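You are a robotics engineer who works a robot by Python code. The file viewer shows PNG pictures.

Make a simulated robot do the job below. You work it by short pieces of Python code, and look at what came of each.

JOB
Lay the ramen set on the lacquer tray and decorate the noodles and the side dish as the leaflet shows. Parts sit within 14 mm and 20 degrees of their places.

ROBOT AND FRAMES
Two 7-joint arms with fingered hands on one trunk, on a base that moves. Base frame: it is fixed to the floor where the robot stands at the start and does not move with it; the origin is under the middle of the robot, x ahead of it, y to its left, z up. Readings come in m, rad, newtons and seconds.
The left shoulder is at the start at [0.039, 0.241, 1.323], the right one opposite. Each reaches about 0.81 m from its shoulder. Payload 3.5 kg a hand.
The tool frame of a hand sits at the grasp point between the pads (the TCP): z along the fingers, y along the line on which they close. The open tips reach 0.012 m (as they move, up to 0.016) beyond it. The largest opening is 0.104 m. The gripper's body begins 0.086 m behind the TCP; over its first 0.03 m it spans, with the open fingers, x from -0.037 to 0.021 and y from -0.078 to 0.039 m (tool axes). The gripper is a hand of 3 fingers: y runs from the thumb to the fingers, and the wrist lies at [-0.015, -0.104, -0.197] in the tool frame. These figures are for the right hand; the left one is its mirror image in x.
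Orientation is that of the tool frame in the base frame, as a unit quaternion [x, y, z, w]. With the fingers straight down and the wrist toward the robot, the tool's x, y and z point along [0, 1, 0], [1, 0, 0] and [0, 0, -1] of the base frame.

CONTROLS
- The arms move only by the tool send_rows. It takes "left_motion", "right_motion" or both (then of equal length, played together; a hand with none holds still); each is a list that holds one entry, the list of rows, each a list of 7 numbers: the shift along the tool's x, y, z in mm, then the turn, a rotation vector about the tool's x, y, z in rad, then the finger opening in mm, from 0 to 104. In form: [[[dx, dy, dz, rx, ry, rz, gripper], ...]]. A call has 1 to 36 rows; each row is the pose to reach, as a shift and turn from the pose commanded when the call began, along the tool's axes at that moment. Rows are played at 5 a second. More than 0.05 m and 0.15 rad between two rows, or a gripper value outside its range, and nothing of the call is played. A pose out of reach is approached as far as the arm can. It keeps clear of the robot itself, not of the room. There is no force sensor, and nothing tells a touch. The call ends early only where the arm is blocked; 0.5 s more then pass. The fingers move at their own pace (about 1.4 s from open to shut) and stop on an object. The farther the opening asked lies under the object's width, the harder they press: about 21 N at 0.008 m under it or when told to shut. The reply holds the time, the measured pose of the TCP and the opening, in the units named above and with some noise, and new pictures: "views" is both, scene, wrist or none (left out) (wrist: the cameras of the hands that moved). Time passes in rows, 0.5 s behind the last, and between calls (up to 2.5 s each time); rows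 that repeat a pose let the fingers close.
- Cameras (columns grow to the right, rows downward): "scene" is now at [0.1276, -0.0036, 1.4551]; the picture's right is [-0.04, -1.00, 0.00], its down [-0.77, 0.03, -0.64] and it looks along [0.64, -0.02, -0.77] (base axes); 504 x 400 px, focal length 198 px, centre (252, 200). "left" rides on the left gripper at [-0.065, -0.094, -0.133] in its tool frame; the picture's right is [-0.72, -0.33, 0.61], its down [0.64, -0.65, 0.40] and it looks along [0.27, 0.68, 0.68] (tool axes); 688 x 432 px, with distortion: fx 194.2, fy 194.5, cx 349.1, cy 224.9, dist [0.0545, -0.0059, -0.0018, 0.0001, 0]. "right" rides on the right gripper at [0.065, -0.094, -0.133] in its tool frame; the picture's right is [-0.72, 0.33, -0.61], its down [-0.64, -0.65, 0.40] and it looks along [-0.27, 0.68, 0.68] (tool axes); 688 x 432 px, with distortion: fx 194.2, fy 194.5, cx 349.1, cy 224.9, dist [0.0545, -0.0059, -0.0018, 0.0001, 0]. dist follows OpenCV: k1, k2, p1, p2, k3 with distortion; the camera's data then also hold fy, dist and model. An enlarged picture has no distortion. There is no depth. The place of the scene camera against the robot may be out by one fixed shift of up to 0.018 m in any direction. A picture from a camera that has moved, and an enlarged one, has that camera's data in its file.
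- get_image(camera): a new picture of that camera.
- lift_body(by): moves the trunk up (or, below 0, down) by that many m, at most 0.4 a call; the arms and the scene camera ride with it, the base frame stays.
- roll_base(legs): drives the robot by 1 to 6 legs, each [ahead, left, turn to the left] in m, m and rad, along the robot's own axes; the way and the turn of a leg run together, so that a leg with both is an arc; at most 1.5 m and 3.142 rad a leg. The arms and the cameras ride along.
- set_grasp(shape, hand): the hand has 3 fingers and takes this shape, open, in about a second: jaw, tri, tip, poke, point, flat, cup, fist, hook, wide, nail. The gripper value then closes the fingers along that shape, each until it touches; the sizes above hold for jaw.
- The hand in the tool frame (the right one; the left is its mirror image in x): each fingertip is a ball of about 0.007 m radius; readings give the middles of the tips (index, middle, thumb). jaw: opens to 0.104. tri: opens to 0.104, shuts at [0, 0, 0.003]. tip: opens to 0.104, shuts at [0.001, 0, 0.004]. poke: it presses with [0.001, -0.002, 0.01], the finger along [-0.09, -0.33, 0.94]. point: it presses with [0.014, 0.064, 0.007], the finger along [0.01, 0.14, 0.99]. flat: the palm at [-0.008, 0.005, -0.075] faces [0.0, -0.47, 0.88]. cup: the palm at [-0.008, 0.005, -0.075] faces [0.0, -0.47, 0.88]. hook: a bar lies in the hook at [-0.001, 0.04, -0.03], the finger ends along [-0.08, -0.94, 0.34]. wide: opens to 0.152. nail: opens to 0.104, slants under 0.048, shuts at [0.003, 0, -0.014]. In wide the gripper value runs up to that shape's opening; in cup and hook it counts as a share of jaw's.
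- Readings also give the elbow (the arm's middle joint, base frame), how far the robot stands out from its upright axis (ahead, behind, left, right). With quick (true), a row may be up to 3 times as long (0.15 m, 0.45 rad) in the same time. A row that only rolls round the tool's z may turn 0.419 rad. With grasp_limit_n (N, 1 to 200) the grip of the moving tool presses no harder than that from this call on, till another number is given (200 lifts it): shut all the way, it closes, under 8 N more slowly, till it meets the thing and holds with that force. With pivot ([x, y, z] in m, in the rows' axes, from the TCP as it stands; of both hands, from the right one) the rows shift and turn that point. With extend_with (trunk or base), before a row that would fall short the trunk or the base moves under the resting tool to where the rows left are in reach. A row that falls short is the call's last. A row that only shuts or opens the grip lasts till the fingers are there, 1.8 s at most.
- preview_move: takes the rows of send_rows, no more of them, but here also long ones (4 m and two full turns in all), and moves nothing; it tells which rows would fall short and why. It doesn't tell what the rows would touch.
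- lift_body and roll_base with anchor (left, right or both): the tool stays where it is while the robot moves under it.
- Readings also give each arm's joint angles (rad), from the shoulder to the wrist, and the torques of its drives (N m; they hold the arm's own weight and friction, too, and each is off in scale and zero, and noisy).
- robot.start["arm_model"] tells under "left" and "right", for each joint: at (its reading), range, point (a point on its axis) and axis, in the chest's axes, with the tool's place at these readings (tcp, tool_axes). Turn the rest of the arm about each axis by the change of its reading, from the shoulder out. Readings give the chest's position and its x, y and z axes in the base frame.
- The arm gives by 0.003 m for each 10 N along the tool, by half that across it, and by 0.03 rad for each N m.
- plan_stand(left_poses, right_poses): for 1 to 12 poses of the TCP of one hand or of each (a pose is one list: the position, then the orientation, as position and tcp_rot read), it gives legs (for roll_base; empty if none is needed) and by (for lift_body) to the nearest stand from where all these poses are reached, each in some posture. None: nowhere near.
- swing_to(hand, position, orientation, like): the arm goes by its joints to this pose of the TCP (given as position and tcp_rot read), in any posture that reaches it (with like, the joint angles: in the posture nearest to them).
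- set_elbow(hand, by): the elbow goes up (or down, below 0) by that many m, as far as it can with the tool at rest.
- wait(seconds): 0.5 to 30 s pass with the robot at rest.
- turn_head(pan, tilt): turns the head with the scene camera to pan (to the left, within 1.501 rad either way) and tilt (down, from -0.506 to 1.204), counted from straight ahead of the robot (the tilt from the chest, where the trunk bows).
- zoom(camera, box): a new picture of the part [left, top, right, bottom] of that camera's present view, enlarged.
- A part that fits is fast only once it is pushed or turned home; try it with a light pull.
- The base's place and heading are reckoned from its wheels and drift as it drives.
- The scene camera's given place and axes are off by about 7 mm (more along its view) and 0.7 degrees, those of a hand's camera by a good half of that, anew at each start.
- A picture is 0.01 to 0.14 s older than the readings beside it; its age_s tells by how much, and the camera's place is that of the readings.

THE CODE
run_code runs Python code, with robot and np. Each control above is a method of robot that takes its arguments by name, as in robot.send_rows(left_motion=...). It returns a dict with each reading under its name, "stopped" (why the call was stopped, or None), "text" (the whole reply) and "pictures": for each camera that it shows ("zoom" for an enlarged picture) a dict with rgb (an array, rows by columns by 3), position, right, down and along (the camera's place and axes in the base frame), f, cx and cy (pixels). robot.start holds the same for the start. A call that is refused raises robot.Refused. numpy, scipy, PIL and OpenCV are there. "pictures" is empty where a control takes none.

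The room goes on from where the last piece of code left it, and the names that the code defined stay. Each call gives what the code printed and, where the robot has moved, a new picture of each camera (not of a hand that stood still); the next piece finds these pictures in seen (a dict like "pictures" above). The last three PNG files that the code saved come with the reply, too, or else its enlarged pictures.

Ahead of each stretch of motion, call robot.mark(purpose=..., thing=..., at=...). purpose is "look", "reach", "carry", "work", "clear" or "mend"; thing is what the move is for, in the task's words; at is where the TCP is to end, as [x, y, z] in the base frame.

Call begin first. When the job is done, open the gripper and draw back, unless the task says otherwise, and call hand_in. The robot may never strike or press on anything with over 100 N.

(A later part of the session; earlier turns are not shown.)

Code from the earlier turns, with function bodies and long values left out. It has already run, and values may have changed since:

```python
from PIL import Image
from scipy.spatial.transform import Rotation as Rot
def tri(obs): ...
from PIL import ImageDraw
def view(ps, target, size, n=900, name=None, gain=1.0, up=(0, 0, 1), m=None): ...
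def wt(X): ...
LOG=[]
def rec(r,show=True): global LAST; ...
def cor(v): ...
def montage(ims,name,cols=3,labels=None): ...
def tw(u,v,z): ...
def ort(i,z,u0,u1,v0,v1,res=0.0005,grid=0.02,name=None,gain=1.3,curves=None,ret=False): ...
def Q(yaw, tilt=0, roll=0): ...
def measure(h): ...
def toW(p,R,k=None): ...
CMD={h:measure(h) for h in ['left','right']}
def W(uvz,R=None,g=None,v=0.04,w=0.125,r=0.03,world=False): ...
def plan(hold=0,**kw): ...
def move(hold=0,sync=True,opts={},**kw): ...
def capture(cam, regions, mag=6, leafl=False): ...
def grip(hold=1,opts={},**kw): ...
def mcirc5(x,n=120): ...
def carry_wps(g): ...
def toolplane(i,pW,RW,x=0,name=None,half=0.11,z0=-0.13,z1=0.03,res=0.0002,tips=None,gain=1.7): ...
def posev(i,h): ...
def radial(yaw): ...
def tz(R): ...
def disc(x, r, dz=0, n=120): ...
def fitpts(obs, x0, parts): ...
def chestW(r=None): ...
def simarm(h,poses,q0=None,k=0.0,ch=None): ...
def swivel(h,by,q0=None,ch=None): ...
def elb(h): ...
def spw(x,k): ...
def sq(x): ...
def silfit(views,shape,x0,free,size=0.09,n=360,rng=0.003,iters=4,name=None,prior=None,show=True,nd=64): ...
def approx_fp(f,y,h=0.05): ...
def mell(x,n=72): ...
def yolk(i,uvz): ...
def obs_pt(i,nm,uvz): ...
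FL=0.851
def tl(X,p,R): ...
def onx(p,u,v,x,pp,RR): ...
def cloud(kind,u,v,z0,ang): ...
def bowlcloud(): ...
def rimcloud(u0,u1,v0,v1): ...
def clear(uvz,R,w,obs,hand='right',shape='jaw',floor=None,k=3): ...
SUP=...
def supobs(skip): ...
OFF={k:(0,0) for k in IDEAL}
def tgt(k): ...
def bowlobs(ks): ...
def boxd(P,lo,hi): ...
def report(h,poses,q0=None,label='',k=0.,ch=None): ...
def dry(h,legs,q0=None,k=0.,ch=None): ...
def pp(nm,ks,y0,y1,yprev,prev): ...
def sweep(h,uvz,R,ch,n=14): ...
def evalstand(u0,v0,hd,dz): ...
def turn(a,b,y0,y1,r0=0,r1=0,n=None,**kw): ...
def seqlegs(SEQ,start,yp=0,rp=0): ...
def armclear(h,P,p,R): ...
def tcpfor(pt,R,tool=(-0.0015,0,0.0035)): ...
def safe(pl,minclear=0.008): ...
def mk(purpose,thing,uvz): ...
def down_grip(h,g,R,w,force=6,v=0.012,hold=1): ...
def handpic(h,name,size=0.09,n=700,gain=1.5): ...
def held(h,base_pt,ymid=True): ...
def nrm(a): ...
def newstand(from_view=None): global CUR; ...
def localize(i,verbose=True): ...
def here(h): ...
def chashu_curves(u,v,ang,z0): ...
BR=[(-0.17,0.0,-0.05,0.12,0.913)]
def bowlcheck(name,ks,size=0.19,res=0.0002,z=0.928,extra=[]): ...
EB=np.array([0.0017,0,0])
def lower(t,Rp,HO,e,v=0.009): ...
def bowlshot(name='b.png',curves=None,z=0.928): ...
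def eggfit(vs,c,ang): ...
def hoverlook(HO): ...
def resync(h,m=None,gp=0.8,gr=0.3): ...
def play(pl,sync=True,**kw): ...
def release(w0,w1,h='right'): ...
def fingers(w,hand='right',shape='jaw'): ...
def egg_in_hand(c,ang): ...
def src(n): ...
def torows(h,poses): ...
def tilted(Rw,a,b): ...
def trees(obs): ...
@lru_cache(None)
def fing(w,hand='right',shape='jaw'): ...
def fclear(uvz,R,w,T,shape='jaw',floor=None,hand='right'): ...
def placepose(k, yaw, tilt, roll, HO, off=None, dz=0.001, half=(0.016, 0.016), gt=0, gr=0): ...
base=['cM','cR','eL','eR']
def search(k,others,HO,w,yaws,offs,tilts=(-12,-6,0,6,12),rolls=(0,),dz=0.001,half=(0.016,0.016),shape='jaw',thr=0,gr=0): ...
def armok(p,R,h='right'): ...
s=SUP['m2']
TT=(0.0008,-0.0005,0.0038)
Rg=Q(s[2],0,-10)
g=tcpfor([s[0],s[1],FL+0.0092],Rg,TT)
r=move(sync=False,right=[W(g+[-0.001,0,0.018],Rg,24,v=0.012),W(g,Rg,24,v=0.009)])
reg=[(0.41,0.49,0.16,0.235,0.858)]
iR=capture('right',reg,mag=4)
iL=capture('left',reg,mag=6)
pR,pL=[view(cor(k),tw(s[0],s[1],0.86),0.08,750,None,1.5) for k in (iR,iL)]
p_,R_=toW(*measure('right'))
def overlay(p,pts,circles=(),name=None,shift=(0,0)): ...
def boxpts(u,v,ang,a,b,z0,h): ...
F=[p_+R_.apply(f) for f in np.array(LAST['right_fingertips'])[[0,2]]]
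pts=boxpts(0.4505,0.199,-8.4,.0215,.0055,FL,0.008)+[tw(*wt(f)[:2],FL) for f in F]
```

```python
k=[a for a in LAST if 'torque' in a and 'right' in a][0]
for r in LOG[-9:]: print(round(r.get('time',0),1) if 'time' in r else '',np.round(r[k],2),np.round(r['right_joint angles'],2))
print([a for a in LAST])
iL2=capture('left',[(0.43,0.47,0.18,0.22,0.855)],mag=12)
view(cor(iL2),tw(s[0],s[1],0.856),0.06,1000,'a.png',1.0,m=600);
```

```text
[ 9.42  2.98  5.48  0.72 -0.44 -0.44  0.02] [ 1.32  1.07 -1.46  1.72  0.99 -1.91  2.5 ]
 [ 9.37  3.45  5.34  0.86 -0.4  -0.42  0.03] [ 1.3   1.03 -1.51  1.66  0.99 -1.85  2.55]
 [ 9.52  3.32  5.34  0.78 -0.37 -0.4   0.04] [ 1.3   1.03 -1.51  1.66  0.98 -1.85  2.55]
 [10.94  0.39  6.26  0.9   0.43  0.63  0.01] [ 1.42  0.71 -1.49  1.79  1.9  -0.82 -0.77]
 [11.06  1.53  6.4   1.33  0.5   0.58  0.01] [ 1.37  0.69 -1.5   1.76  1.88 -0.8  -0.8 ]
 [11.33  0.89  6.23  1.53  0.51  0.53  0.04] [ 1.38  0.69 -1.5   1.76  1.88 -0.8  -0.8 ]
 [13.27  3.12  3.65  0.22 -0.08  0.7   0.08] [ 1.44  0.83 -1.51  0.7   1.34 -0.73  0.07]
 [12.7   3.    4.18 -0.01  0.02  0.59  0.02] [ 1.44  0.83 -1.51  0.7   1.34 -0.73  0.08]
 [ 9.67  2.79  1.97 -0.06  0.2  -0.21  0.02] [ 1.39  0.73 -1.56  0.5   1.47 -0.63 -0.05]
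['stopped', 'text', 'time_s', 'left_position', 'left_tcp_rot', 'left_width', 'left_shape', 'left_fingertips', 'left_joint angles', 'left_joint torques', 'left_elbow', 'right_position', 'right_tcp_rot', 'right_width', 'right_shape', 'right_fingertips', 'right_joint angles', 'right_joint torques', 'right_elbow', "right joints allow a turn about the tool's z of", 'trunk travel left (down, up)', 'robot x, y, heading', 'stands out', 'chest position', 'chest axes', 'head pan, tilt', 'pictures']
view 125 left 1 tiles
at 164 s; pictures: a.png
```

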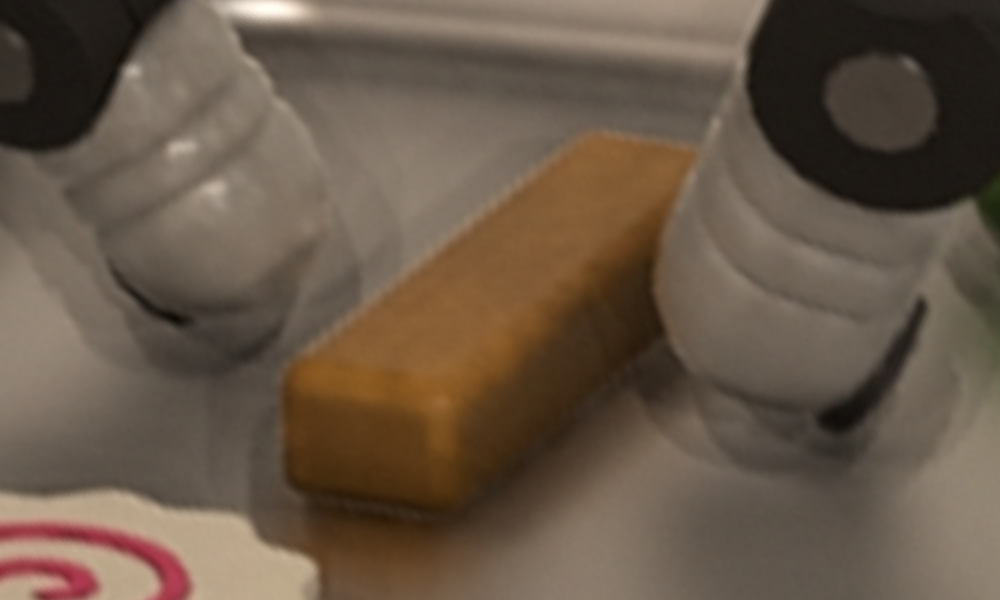

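```python
p0,R0=toW(*CMD['right']); p1=p0+[0,0,0.002]
r=play({'right':[(p1,R0,24.),(p1,R0,0.)]},False,grasp_limit_n=5)
print(np.array(r['right_fingertips'])*1000,np.round(r['right_joint torques'],2))
iR=capture('right',reg,mag=4); iL=capture('left',reg,mag=6)
montage([view(cor(k),tw(s[0],s[1],0.86),0.08,750,None,1.5)['rgb'] for k in (iR,iL)],'a.png',2)
```

```text
right uvz [450.5 197.9 866.2] yaw -8.5 tilt -0.1 roll -10.3 | off cmd mm [ 0.3 -0.8  0.1] deg 0.32 | width 15.5 q [ 1.4   0.73 -1.56  0.51  1.47 -0.63 -0.05]
[[  1.2  11.    2.7]
 [ -9.1  -3.  -56.9]
 [ -0.3 -14.4   1.7]] [12.36  3.15  2.79 -0.4  -0.04  0.44  0.03]
view 126 right 2 tiles
view 127 left 1 tiles
at 165 s; pictures: scene, right, a.png
```

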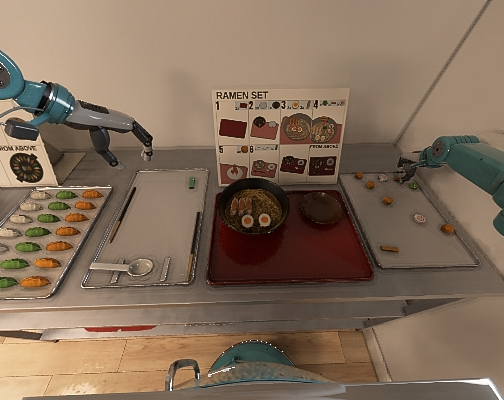

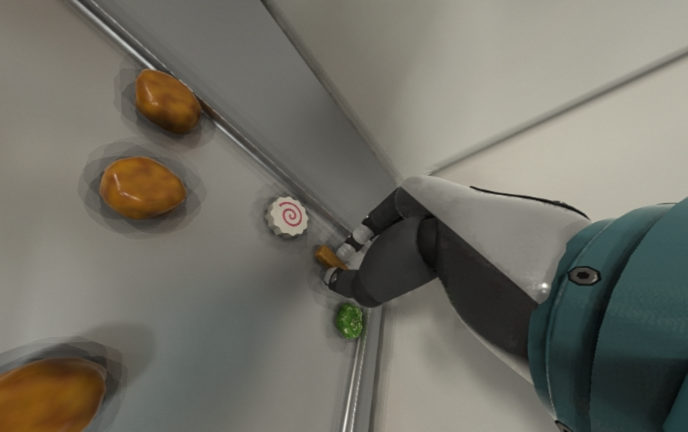

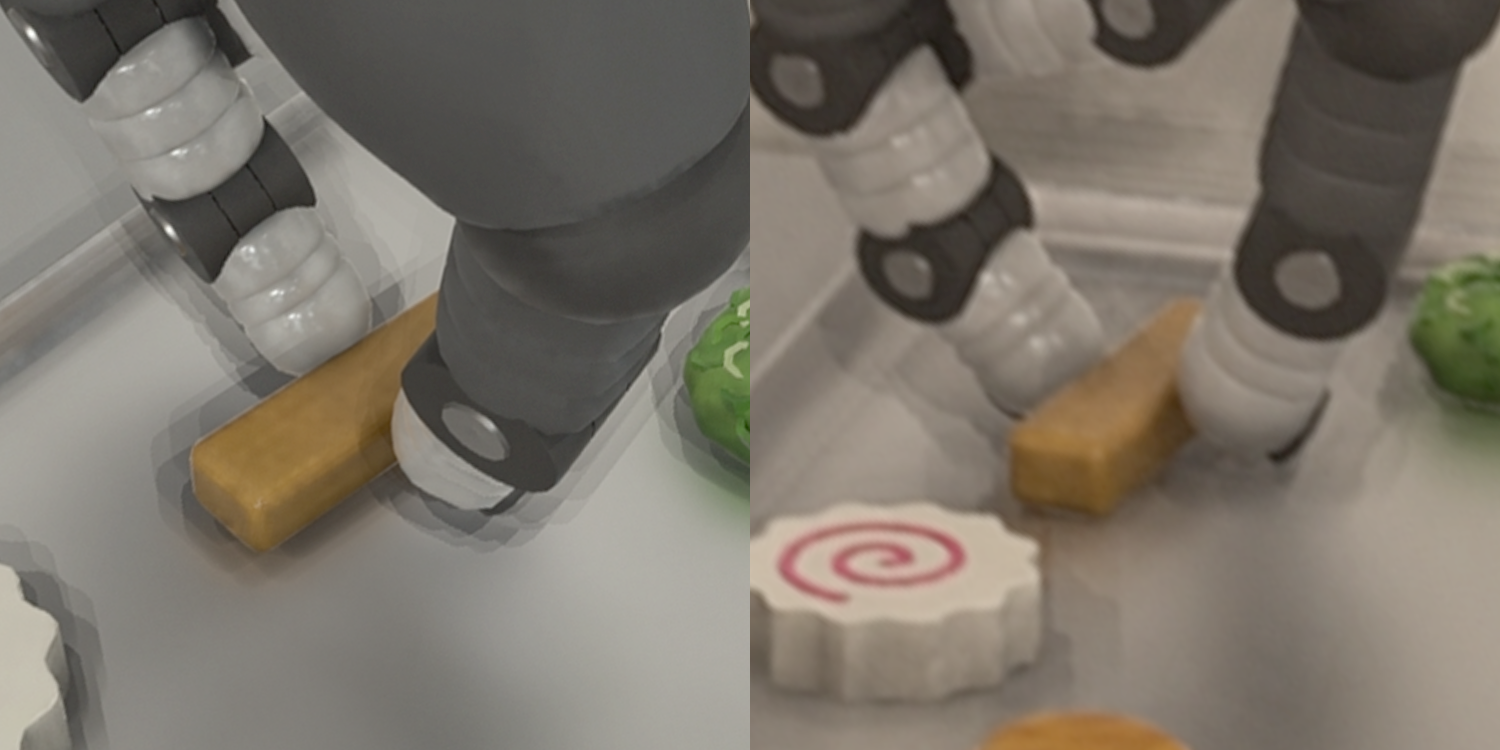

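```python
HO=held('right',[0.4505,0.1985,FL+0.001],False)
for off in [(0,0),(2,0),(3,0),(3,1),(4,1)]:
    for yw in (0,4):
        p,R=placepose('mN',yw,0,-10,HO,off,gr=-10); print(off,yw,fclear(p,R,12,trees(bowlobs(base)),'tip'),fclear(p,R,19,trees(bowlobs(base)),'tip'))
OFF['mN']=(2.5,0.5); t,Rp=placepose('mN',1,0,-10,HO,gr=-10); g=here('right'); hov=t-EB+[0,0,0.022]
pl=plan(right=[W(g+[-0.002,-0.001,0.035],Rg,v=0.015),W([0.34,0.12,0.965],Q(-5,0,-10)),W(t+[0.04,-0.005,0.062],Rp),W(t+[0,0,0.05],Rp,v=0.03),W(hov,Rp,v=0.02)])
if safe(pl):
    mk('carry','bamboo shoot',t); r=play(pl)
    vs,e,c,R_=hoverlook(HO)
    PV=[view(cor(k),tw(c[0],c[1],c[2]+0.0),0.10,600,None,1.5) for k in vs]
    montage([overlay(p,boxpts(c[0],c[1],1,.021,.005,c[2],0.008)) for p in PV],'a.png',3)
```

```text
held at [ 2.6  0.6 13.9]
(0, 0) 0 (1.9, 't-cR') (0.9, 't-cR')
(0, 0) 4 (3.0, 't-cR') (2.2, 't-cR')
(2, 0) 0 (3.6, 't-cR') (2.7, 't-cR')
(2, 0) 4 (4.7, 't-cR') (4.1, 't-cR')
(3, 0) 0 (4.5, 't-cR') (3.6, 't-cR')
(3, 0) 4 (5.6, 't-cR') (5.0, 't-cR')
(3, 1) 0 (4.8, 't-cR') (3.9, 't-cR')
(3, 1) 4 (5.9, 't-cR') (5.2, 't-cR')
(4, 1) 0 (5.6, 't-cR') (4.7, 't-cR')
(4, 1) 4 (6.8, 't-cR') (6.2, 't-cR')
right      n=20 clear 0.029 sill7 | margin 0.44 j6 | err 0.000 | end [ 1.6   0.17 -1.68  1.59  0.82 -1.52  1.42] elbow [ 0.17 -0.09  1.18]
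right uvz [-84.2  82.2 945.5] yaw 1.0 tilt -0.1 roll -10.3 | off cmd mm [-0.3 -0.7 -3.2] deg 0.27 | width 9.6 q [ 1.59  0.17 -1.66  1.59  0.8  -1.54  1.4 ]
view 128 right 8 tiles
localize 128 79 pts: true-read mm [ 2.5 -1.3  0.6]
view 129 left 4 tiles
localize 129 66 pts: true-read mm [1.9 0.4 0.4]
view 130 scene 2 tiles
localize 130 92 pts: true-read mm [ 1.3 -0.2 -0.2]
tips [ 10.4  -3.5 -12.6] predicted base [-0.0818  0.0815  0.9319]
at 169 s; pictures: scene, right, a.png
```

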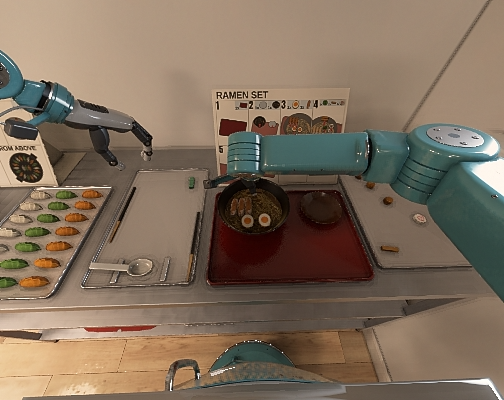

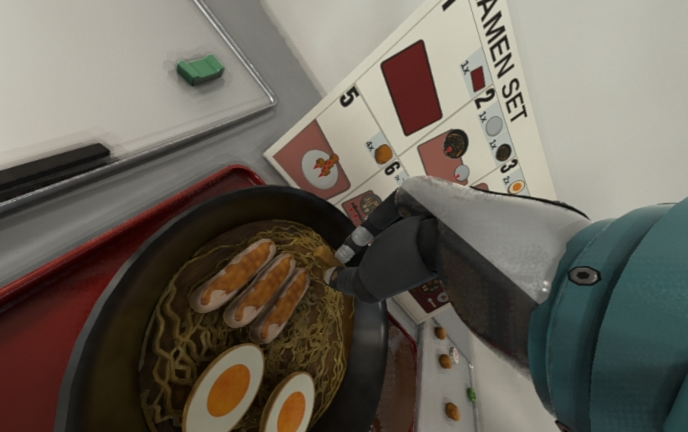

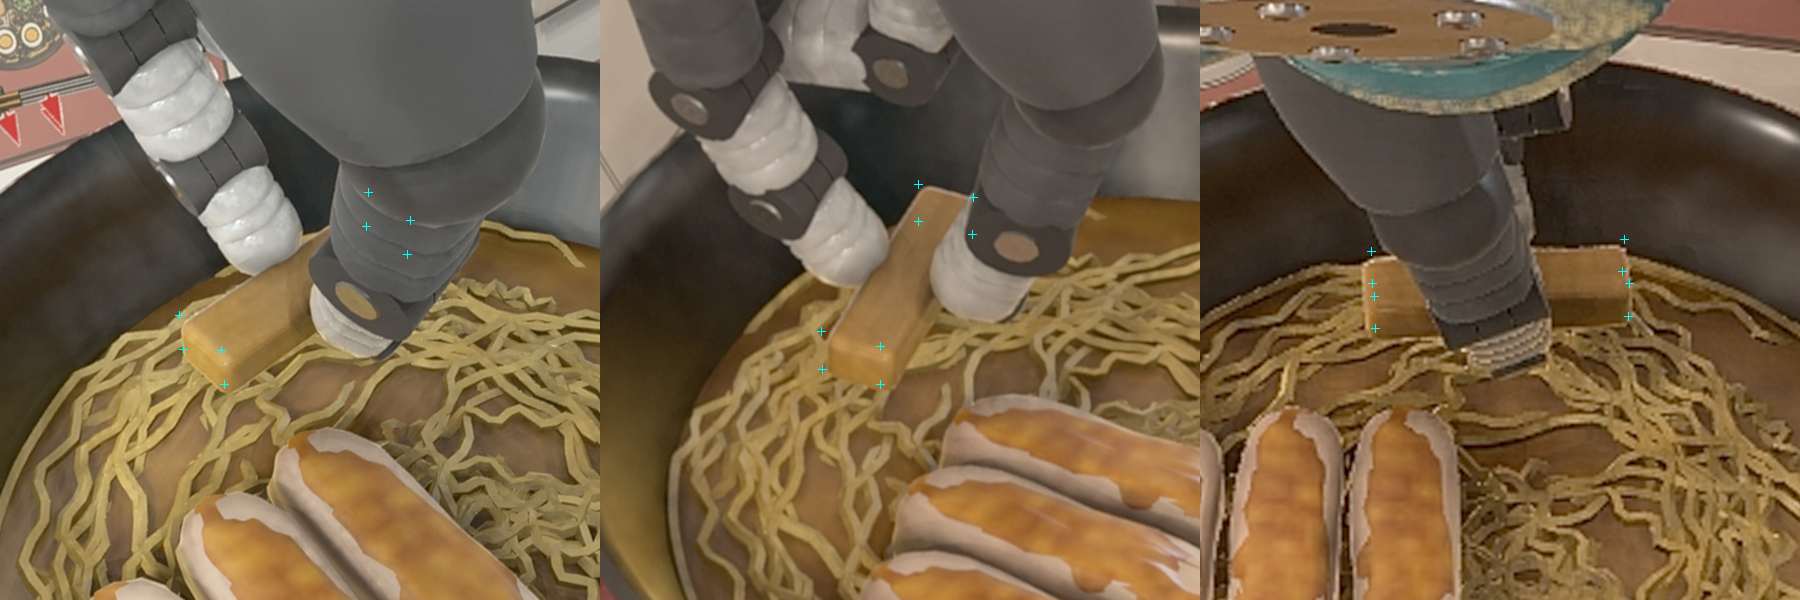

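```python
i,c,tc,R_=lower(t+[0,0.0007,0.001],Rp,HO,e); print(np.round(LAST['right_joint torques'],2),np.round(LOG[-2]['right_joint torques'],2))
def three(c,name='a.png',size=0.1,first=None,loc=False):
    reg=[(c[0]-.05,c[0]+.05,c[1]-.04,c[1]+.04,c[2]+.01)]+([BR[0]] if loc else [])
    vs=[first if first is not None else capture('right',reg,mag=4),capture('left',reg,mag=6),capture('scene',reg)]
    vs=[k for k in vs if k is not None]
    PV=[view(cor(k),tw(c[0],c[1],c[2]+0.005),size,600,None,1.5) for k in vs]; montage([p['rgb'] for p in PV],name,3); return vs,PV
three(c,first=i);
```

```text
right uvz [-84.3  84.1 928.1] yaw 0.9 tilt -0.2 roll -10.3 | off cmd mm [ 0.2 -0.4  0.8] deg 0.38 | width 9.6 q [ 1.56  0.16 -1.68  1.56  0.77 -1.51  1.41]
view 131 right 11 tiles
localize 131 71 pts: true-read mm [ 2.  -1.1 -0.5]
tcp [-0.  -0.6 -0.1] piece base at [-82.3  83.6 913.4] tips [ 10.4  -3.5 -12.6]
[12.57  0.27  5.95  0.49 -0.67  0.13  0.06] [12.37  0.4   5.9   0.65 -0.63  0.01  0.07]
view 132 left 1 tiles
view 133 scene 1 tiles
at 170 s; pictures: scene, right, a.png
```

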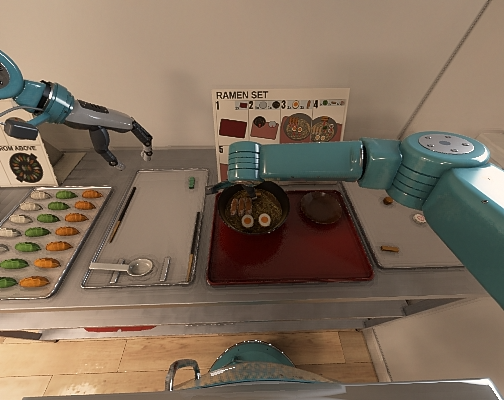

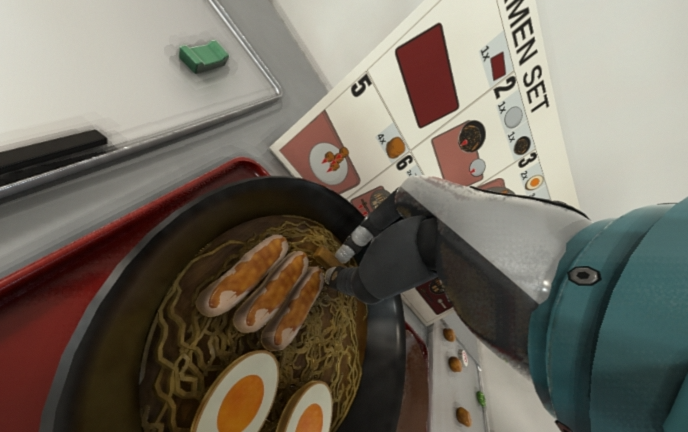

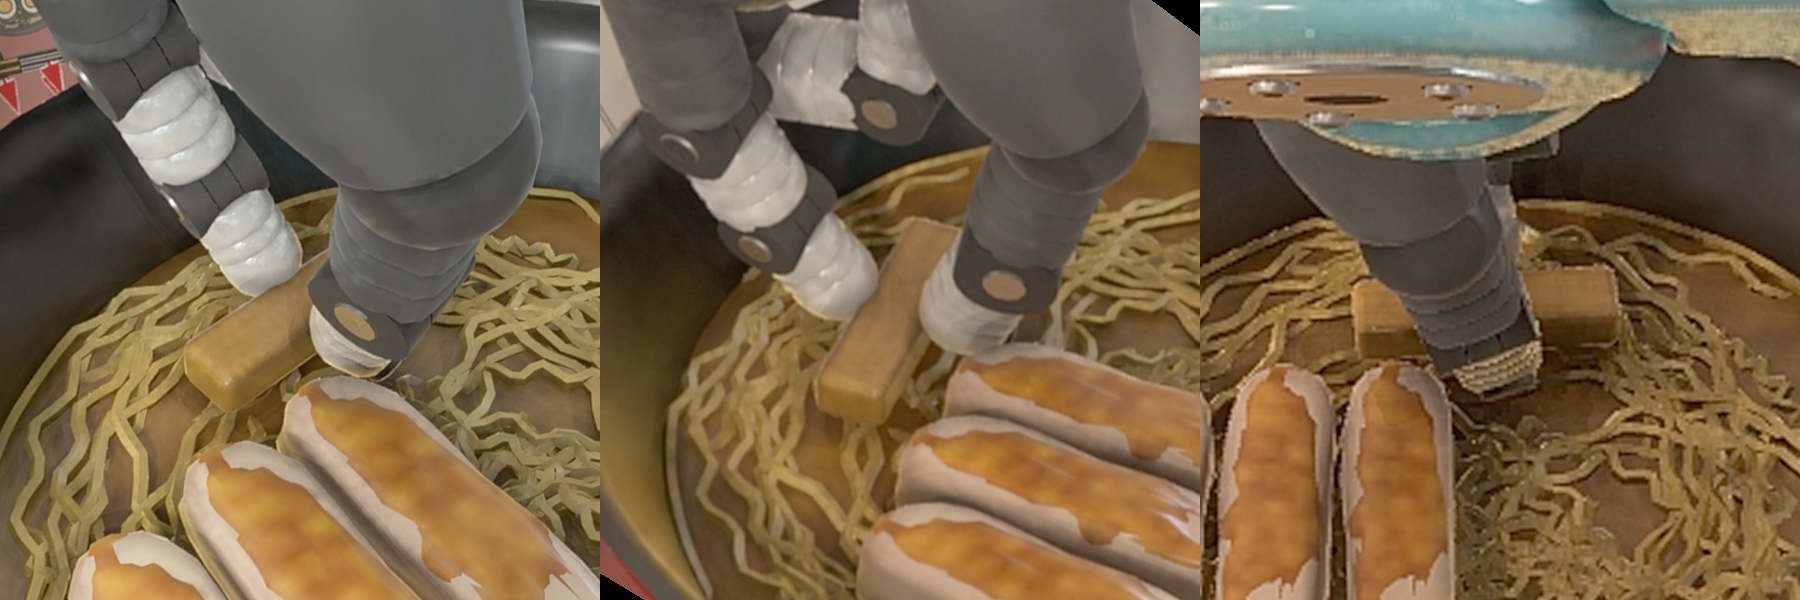

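```python
s=SUP['m1']; SUP.pop('m2',None); Rg=Q(s[2]+90); g=tcpfor([s[0],s[1],FL+0.0105],Rg,TT); hov=g+[0,0,0.03]
mk('clear','bamboo shoot',here('right')+[0,0,0.05]); release(10,17)
p0=here('right')
pl=plan(right=[W(p0+[0,0,0.02],v=0.015),W(p0+[0.003,0,0.055],g=24,v=0.025),W([0.12,0.0,0.985],Q(45,0,-4),52),W(hov+[-0.01,0,0.03],Rg,52),W(hov,Rg,52,v=0.025)])
if safe(pl):
    mk('reach','second bamboo shoot',g); r=play(pl); print(np.array(r['right_fingertips'])*1000)
    reg=[(0.24,0.33,-0.10,-0.04,0.858)]
    iR=capture('right',reg,mag=4); iL=capture('left',reg,mag=6); iS=capture('scene',reg)
    montage([ort(k,0.859,0.235,0.335,-0.11,-0.03,res=0.00017,grid=0.01) for k in (iR,iL,iS) if k is not None],'a.png',3)
    bowlshot('b.png',z=0.9195)
```

```text
right uvz [-84.2  84.3 928.4] yaw 0.9 tilt -0.1 roll -10.3 | off cmd mm [ 0.3 -0.2  1.1] deg 0.35 | width 15.5 q [ 1.56  0.16 -1.68  1.56  0.77 -1.51  1.41]
[ 15.   -3.8 -16.2]
right      n=17 clear 0.050 sill5 | margin 0.33 j4 | err 0.000 | end [ 1.45  1.45 -1.7   1.73  2.17 -1.01 -1.43] elbow [ 0.44 -0.32  1.19]
right uvz [284.2 -67.9 893.6] yaw 81.4 tilt -0.0 roll 0.1 | off cmd mm [ 0.1 -0.1 -1.7] deg 0.16 | width 51.0 q [ 1.36  1.44 -1.61  1.72  2.16 -1.02 -1.43]
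[[  0.4  33.1   4.7]
 [ -8.2  -3.3 -47. ]
 [ -0.7 -34.1   2.5]]
view 134 right 2 tiles
view 135 left 1 tiles
view 136 scene 1 tiles
view 137 scene 4 tiles
view 138 left 6 tiles
localize 137 95 pts: true-read mm [ 1.4 -0.1 -0.1]
localize 138 76 pts: true-read mm [1.9 0.7 0.3]
at 176 s; pictures: scene, right, a.png, b.png
```

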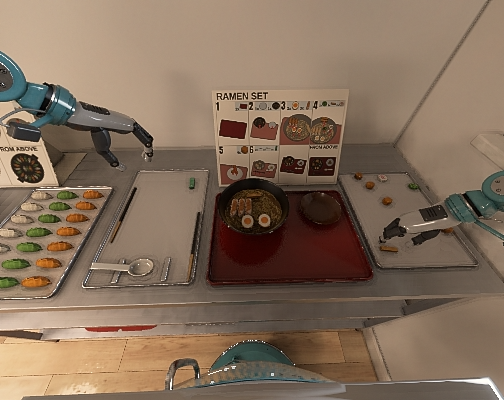

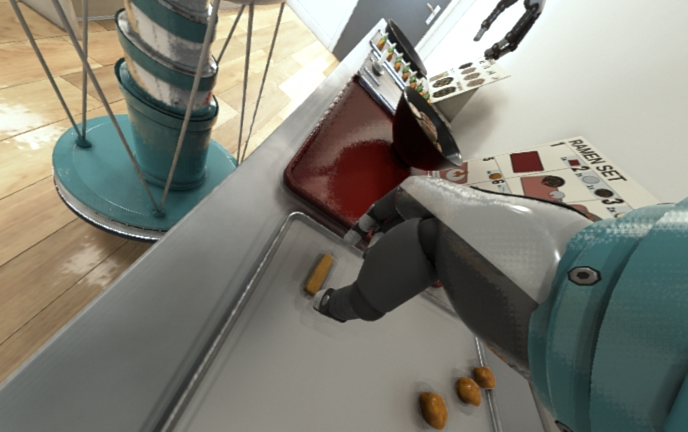

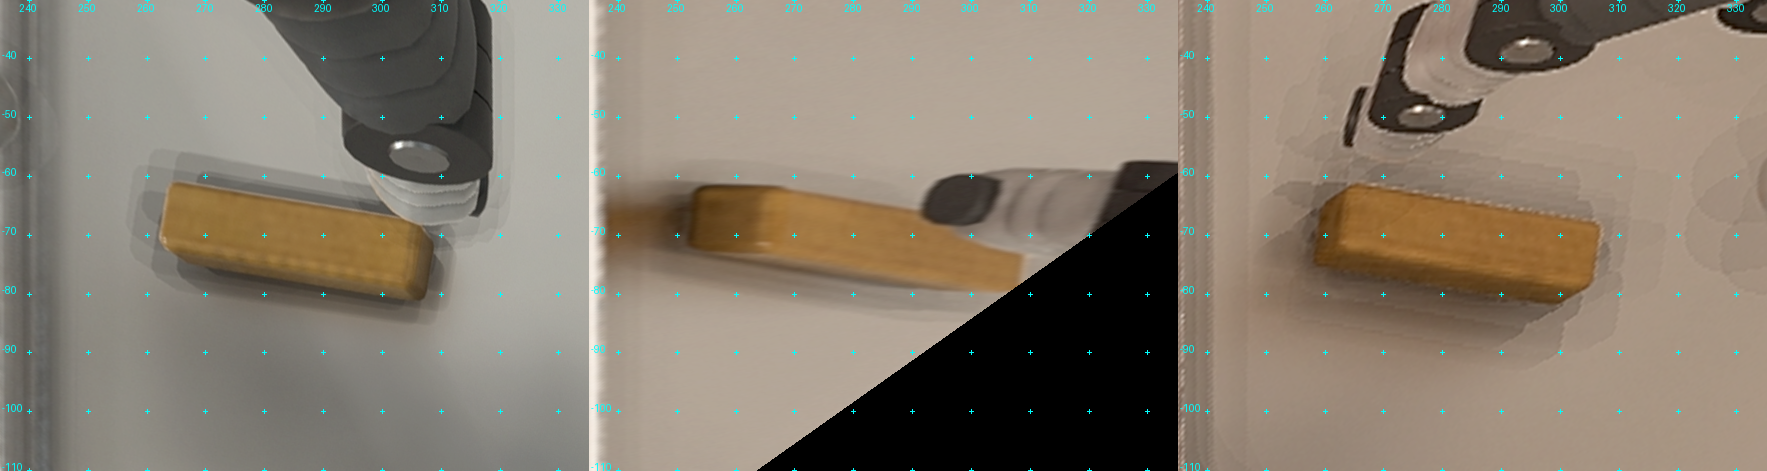

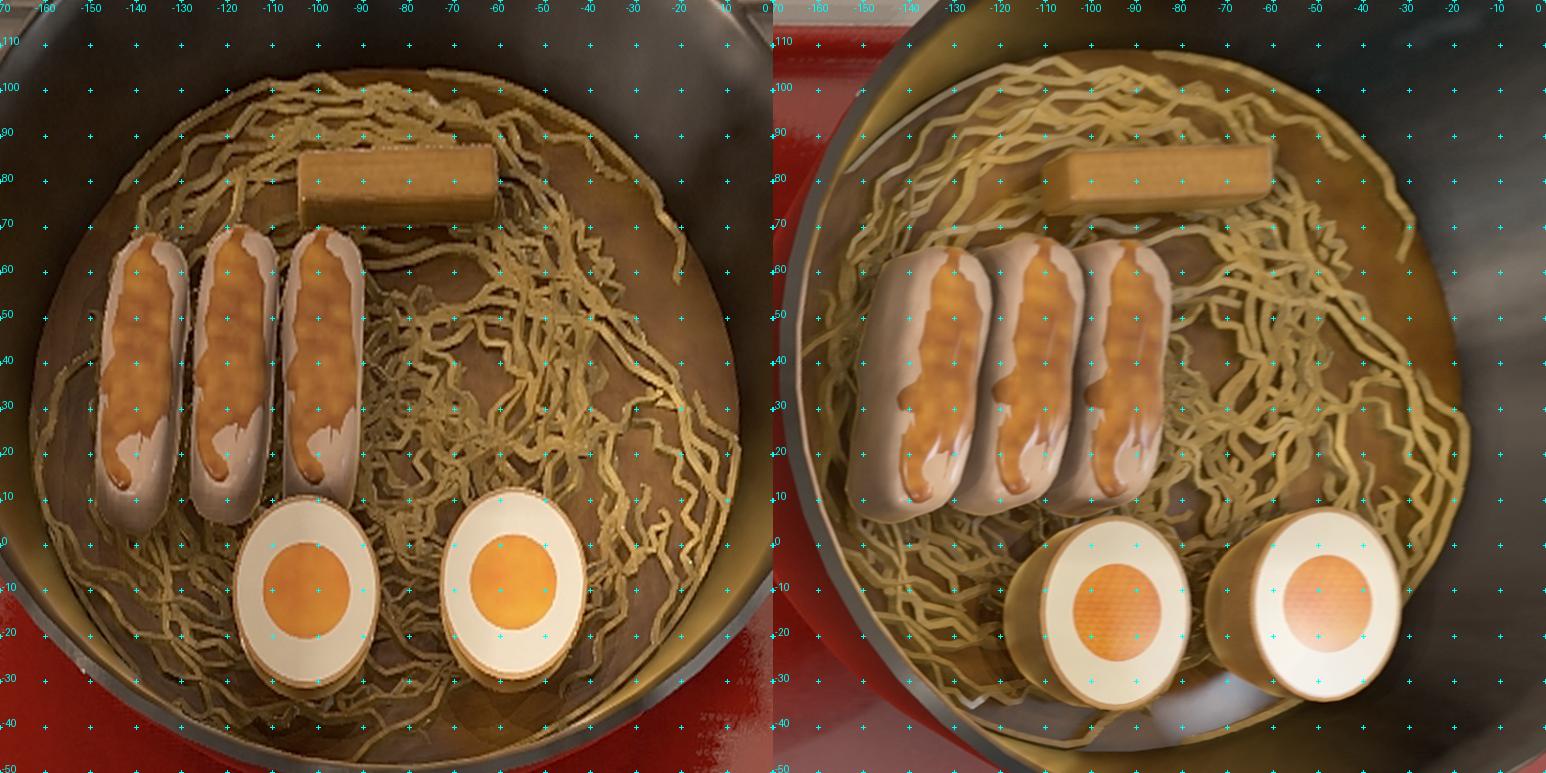

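```python
OFF['mN']=(2.5,-1.2); SUP['m1']=(0.2841,-0.0695,-8.6); s=SUP['m1']; TT=(0.0,-0.0007,0.0038)
Rg=Q(s[2]+90); g=tcpfor([s[0],s[1],FL+0.0103],Rg,TT)
r=move(sync=False,right=[W(g,Rg,52,v=0.011)])
print(np.array(r['right_fingertips'])*1000,np.round(LAST['right_joint torques'],2),np.round(LOG[-2]['right_joint torques'],2))
vs,PV=three([s[0],s[1],FL])
p_,R_=toW(*measure('right')); F=[p_+R_.apply(f) for f in np.array(LAST['right_fingertips'])[[0,2]]]
montage([overlay(p,boxpts(*s,.021,.005,FL,0.008)+[tw(*wt(f)[:2],FL) for f in F],[(f,0.007) for f in F]) for p in PV],'a.png',3)
```

```text
right uvz [284.3 -68.8 865.4] yaw 81.5 tilt -0.0 roll 0.0 | off cmd mm [0.9 0.6 0.3] deg 0.07 | width 51.0 q [ 1.3   1.41 -1.63  1.69  2.17 -0.96 -1.48]
[[  0.4  33.1   4.7]
 [ -8.2  -3.3 -47. ]
 [ -0.7 -34.1   2.5]] [ 5.33  4.78  5.05  0.36  0.47  0.12 -0.02] [6.21 3.62 5.62 0.68 0.5  0.16 0.06]
view 139 right 2 tiles
view 140 left 1 tiles
view 141 scene 1 tiles
at 177 s; pictures: scene, right, a.png
```

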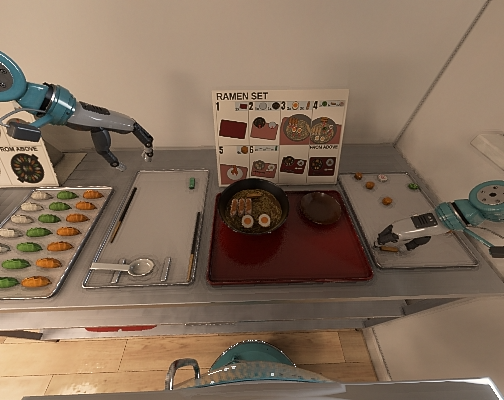

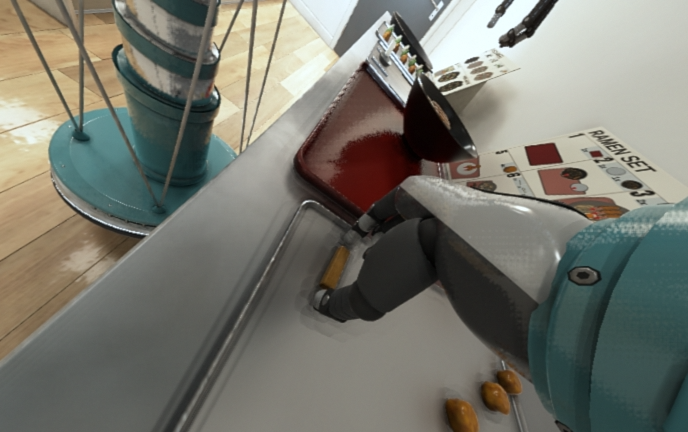

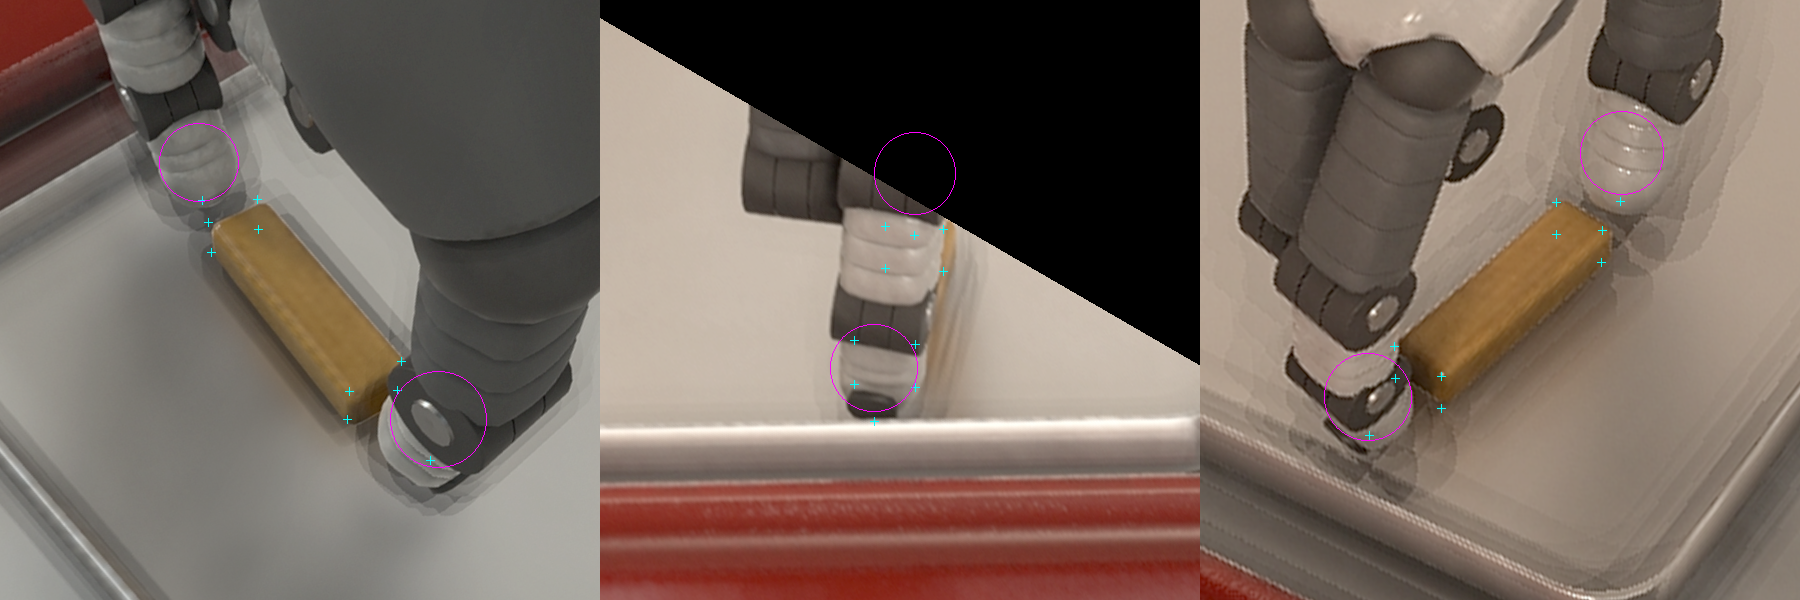

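```python
r=grip(1,opts=dict(grasp_limit_n=5),right=0); print(np.array(r['right_fingertips'])*1000,np.round(LAST['right_joint torques'],2))
vs,PV=three([s[0],s[1],FL])
montage([overlay(p,boxpts(*s,.021,.005,FL,0.008)) for p in PV],'a.png',3)
```

```text
right uvz [284.8 -69.  865.7] yaw 81.4 tilt -0.0 roll -0.0 | off cmd mm [1.4 0.4 0.6] deg 0.04 | width 39.9 q [ 1.3   1.41 -1.63  1.69  2.17 -0.96 -1.48]
[[  0.3  27.2   4.4]
 [ -8.6  -3.8 -52.1]
 [  0.4 -28.1   2.7]] [ 5.88  4.5   4.98  0.5   0.37 -0.03  0.04]
view 142 right 2 tiles
view 143 left 1 tiles
view 144 scene 1 tiles
at 178 s; pictures: scene, right, a.png
```

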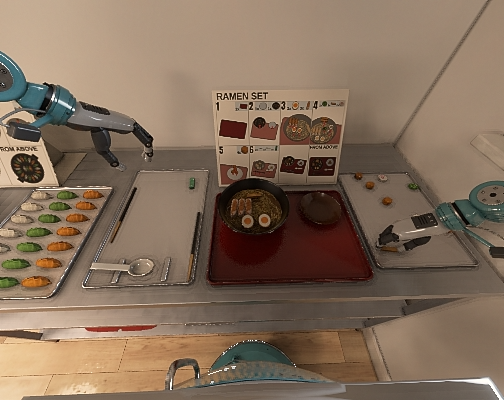

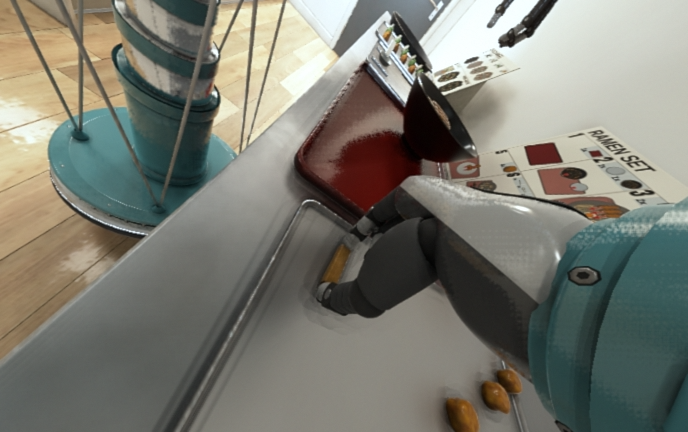

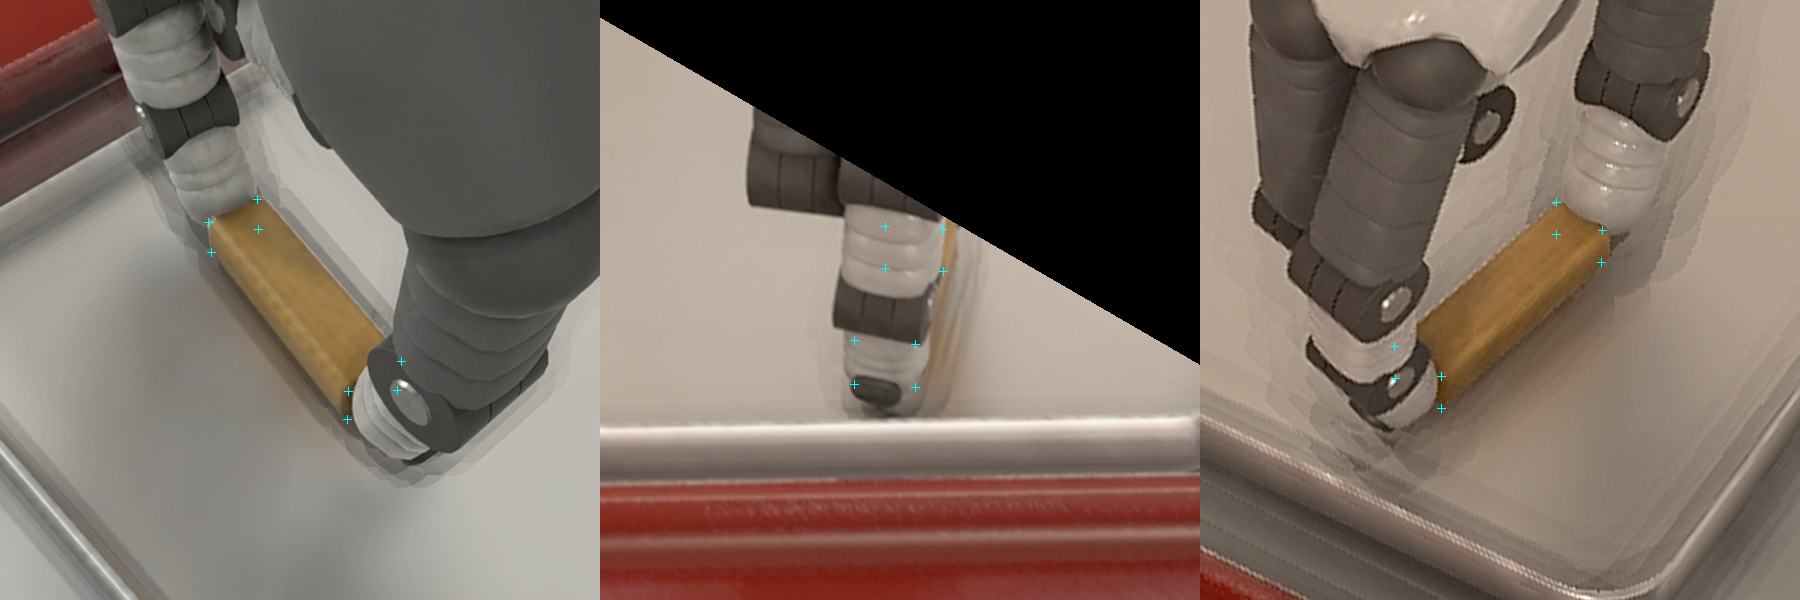

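```python
HO=held('right',[s[0],s[1],FL],False)
OFF['mF']=(1.5,-1.0); t,Rp=placepose('mF',90,0,0,HO); print(fclear(t,Rp,41,trees(bowlobs(base+['mN'])),'tip'),fclear(t,Rp,48,trees(bowlobs(base+['mN'])),'tip'))
mk('carry','second bamboo shoot',t); g=here('right')
r=move(sync=False,right=[W(g+[0,0,0.02],Rg,v=0.012)]); print(np.array(r['right_fingertips'])*1000)
p_,R_=toW(*measure('right')); c=wt(p_+R_.apply(HO)); vs,PV=three(c)
montage([overlay(p,boxpts(c[0],c[1],s[2],.021,.005,c[2],0.008)) for p in PV],'a.png',3)
```

```text
held at [ 0.6  0.6 14.7]
(5.1, 'i-mN') (3.9, 't-wall')
right uvz [283.8 -68.6 883.9] yaw 81.4 tilt -0.0 roll 0.0 | off cmd mm [ 0.4  0.8 -1.2] deg 0.07 | width 40.0 q [ 1.33  1.44 -1.6   1.72  2.15 -1.   -1.44]
[[  0.3  27.2   4.4]
 [ -7.8  -2.9 -57.2]
 [  0.4 -28.1   2.7]]
view 145 right 2 tiles
view 146 left 1 tiles
view 147 scene 1 tiles
at 179 s; pictures: scene, right, a.png
```

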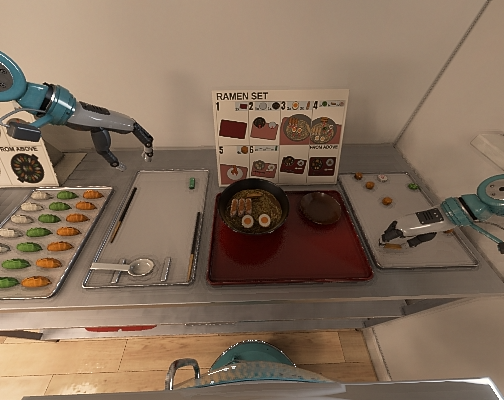

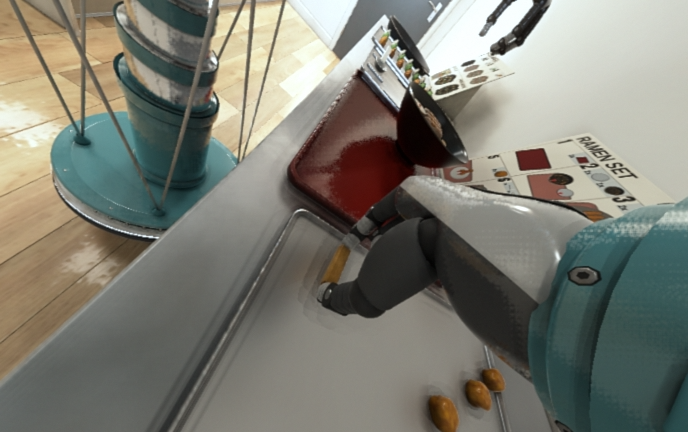

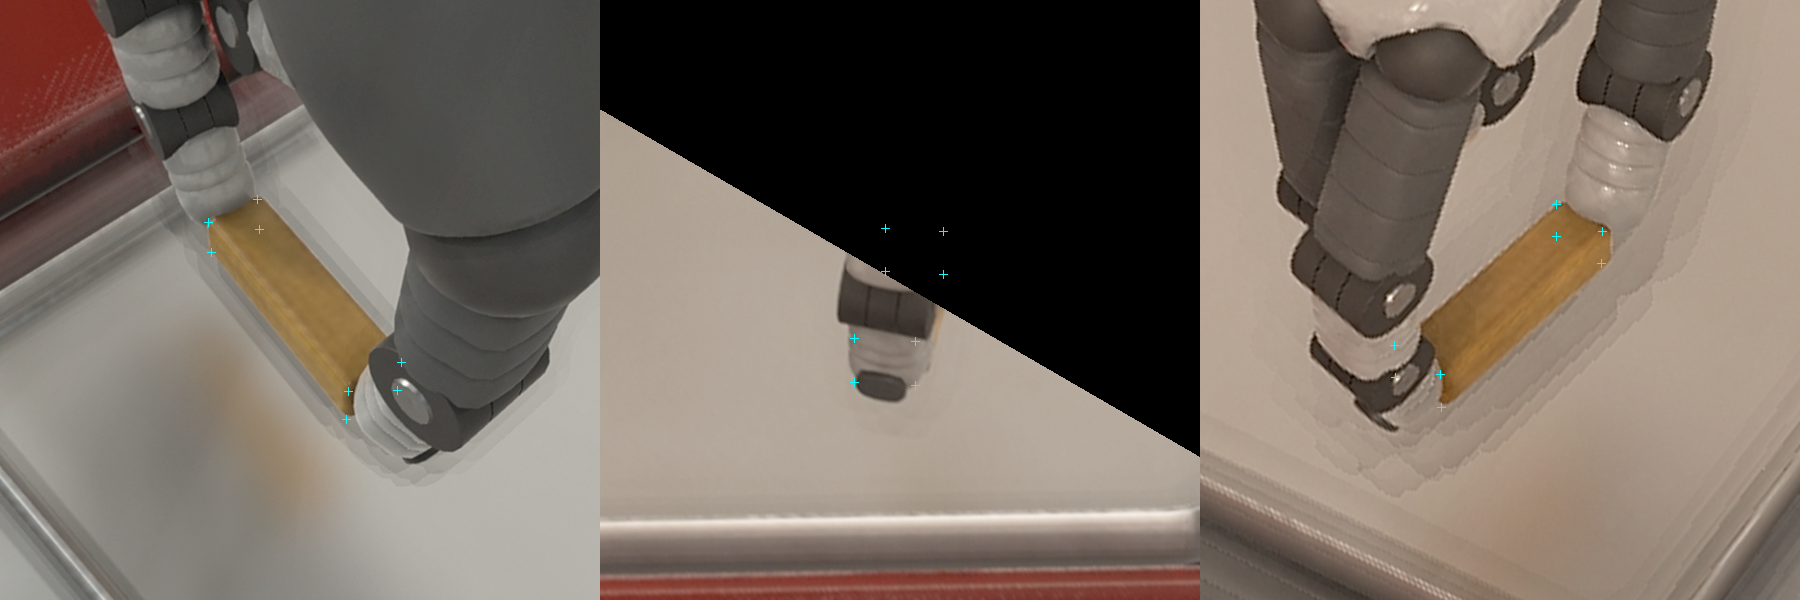

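```python
hov=t-EB+[0,0,0.02]
pl=plan(right=[W([0.24,-0.05,0.945],Q(83)),W(t+[0.12,-0.03,0.062],Rp),W(t+[0,-0.003,0.052],Rp,v=0.03),W(hov,Rp,v=0.02)])
if safe(pl):
    r=play(pl)
    vs,e,c,R_=hoverlook(HO)
    PV=[view(cor(k),tw(c[0],c[1],c[2]+0.0),0.11,600,None,1.5) for k in vs]
    montage([overlay(p,boxpts(c[0],c[1],0,.021,.005,c[2],0.008)) for p in PV],'a.png',3)
```

```text
right      n=15 clear 0.057 sill2 | margin 0.69 j2 | err 0.000 | end [ 1.55  0.29 -1.55  1.12  1.95 -1.04 -0.9 ] elbow [ 0.21 -0.09  1.17]
right uvz [-85.1  99.5 947.7] yaw 90.2 tilt 0.3 roll 0.0 | off cmd mm [-0.6  0.8  0.5] deg 0.31 | width 39.9 q [ 1.55  0.29 -1.56  1.11  1.97 -1.03 -0.91]
view 148 right 10 tiles
localize 148 99 pts: true-read mm [ 1.9 -1.5  0.1]
view 149 left 4 tiles
localize 149 74 pts: true-read mm [1.9 0.6 0.3]
view 150 scene 2 tiles
localize 150 93 pts: true-read mm [ 1.5 -0.1 -0.1]
tips [ 27.2  -2.9 -28.1] predicted base [-0.0839  0.0974  0.9331]
at 183 s; pictures: scene, right, a.png
```

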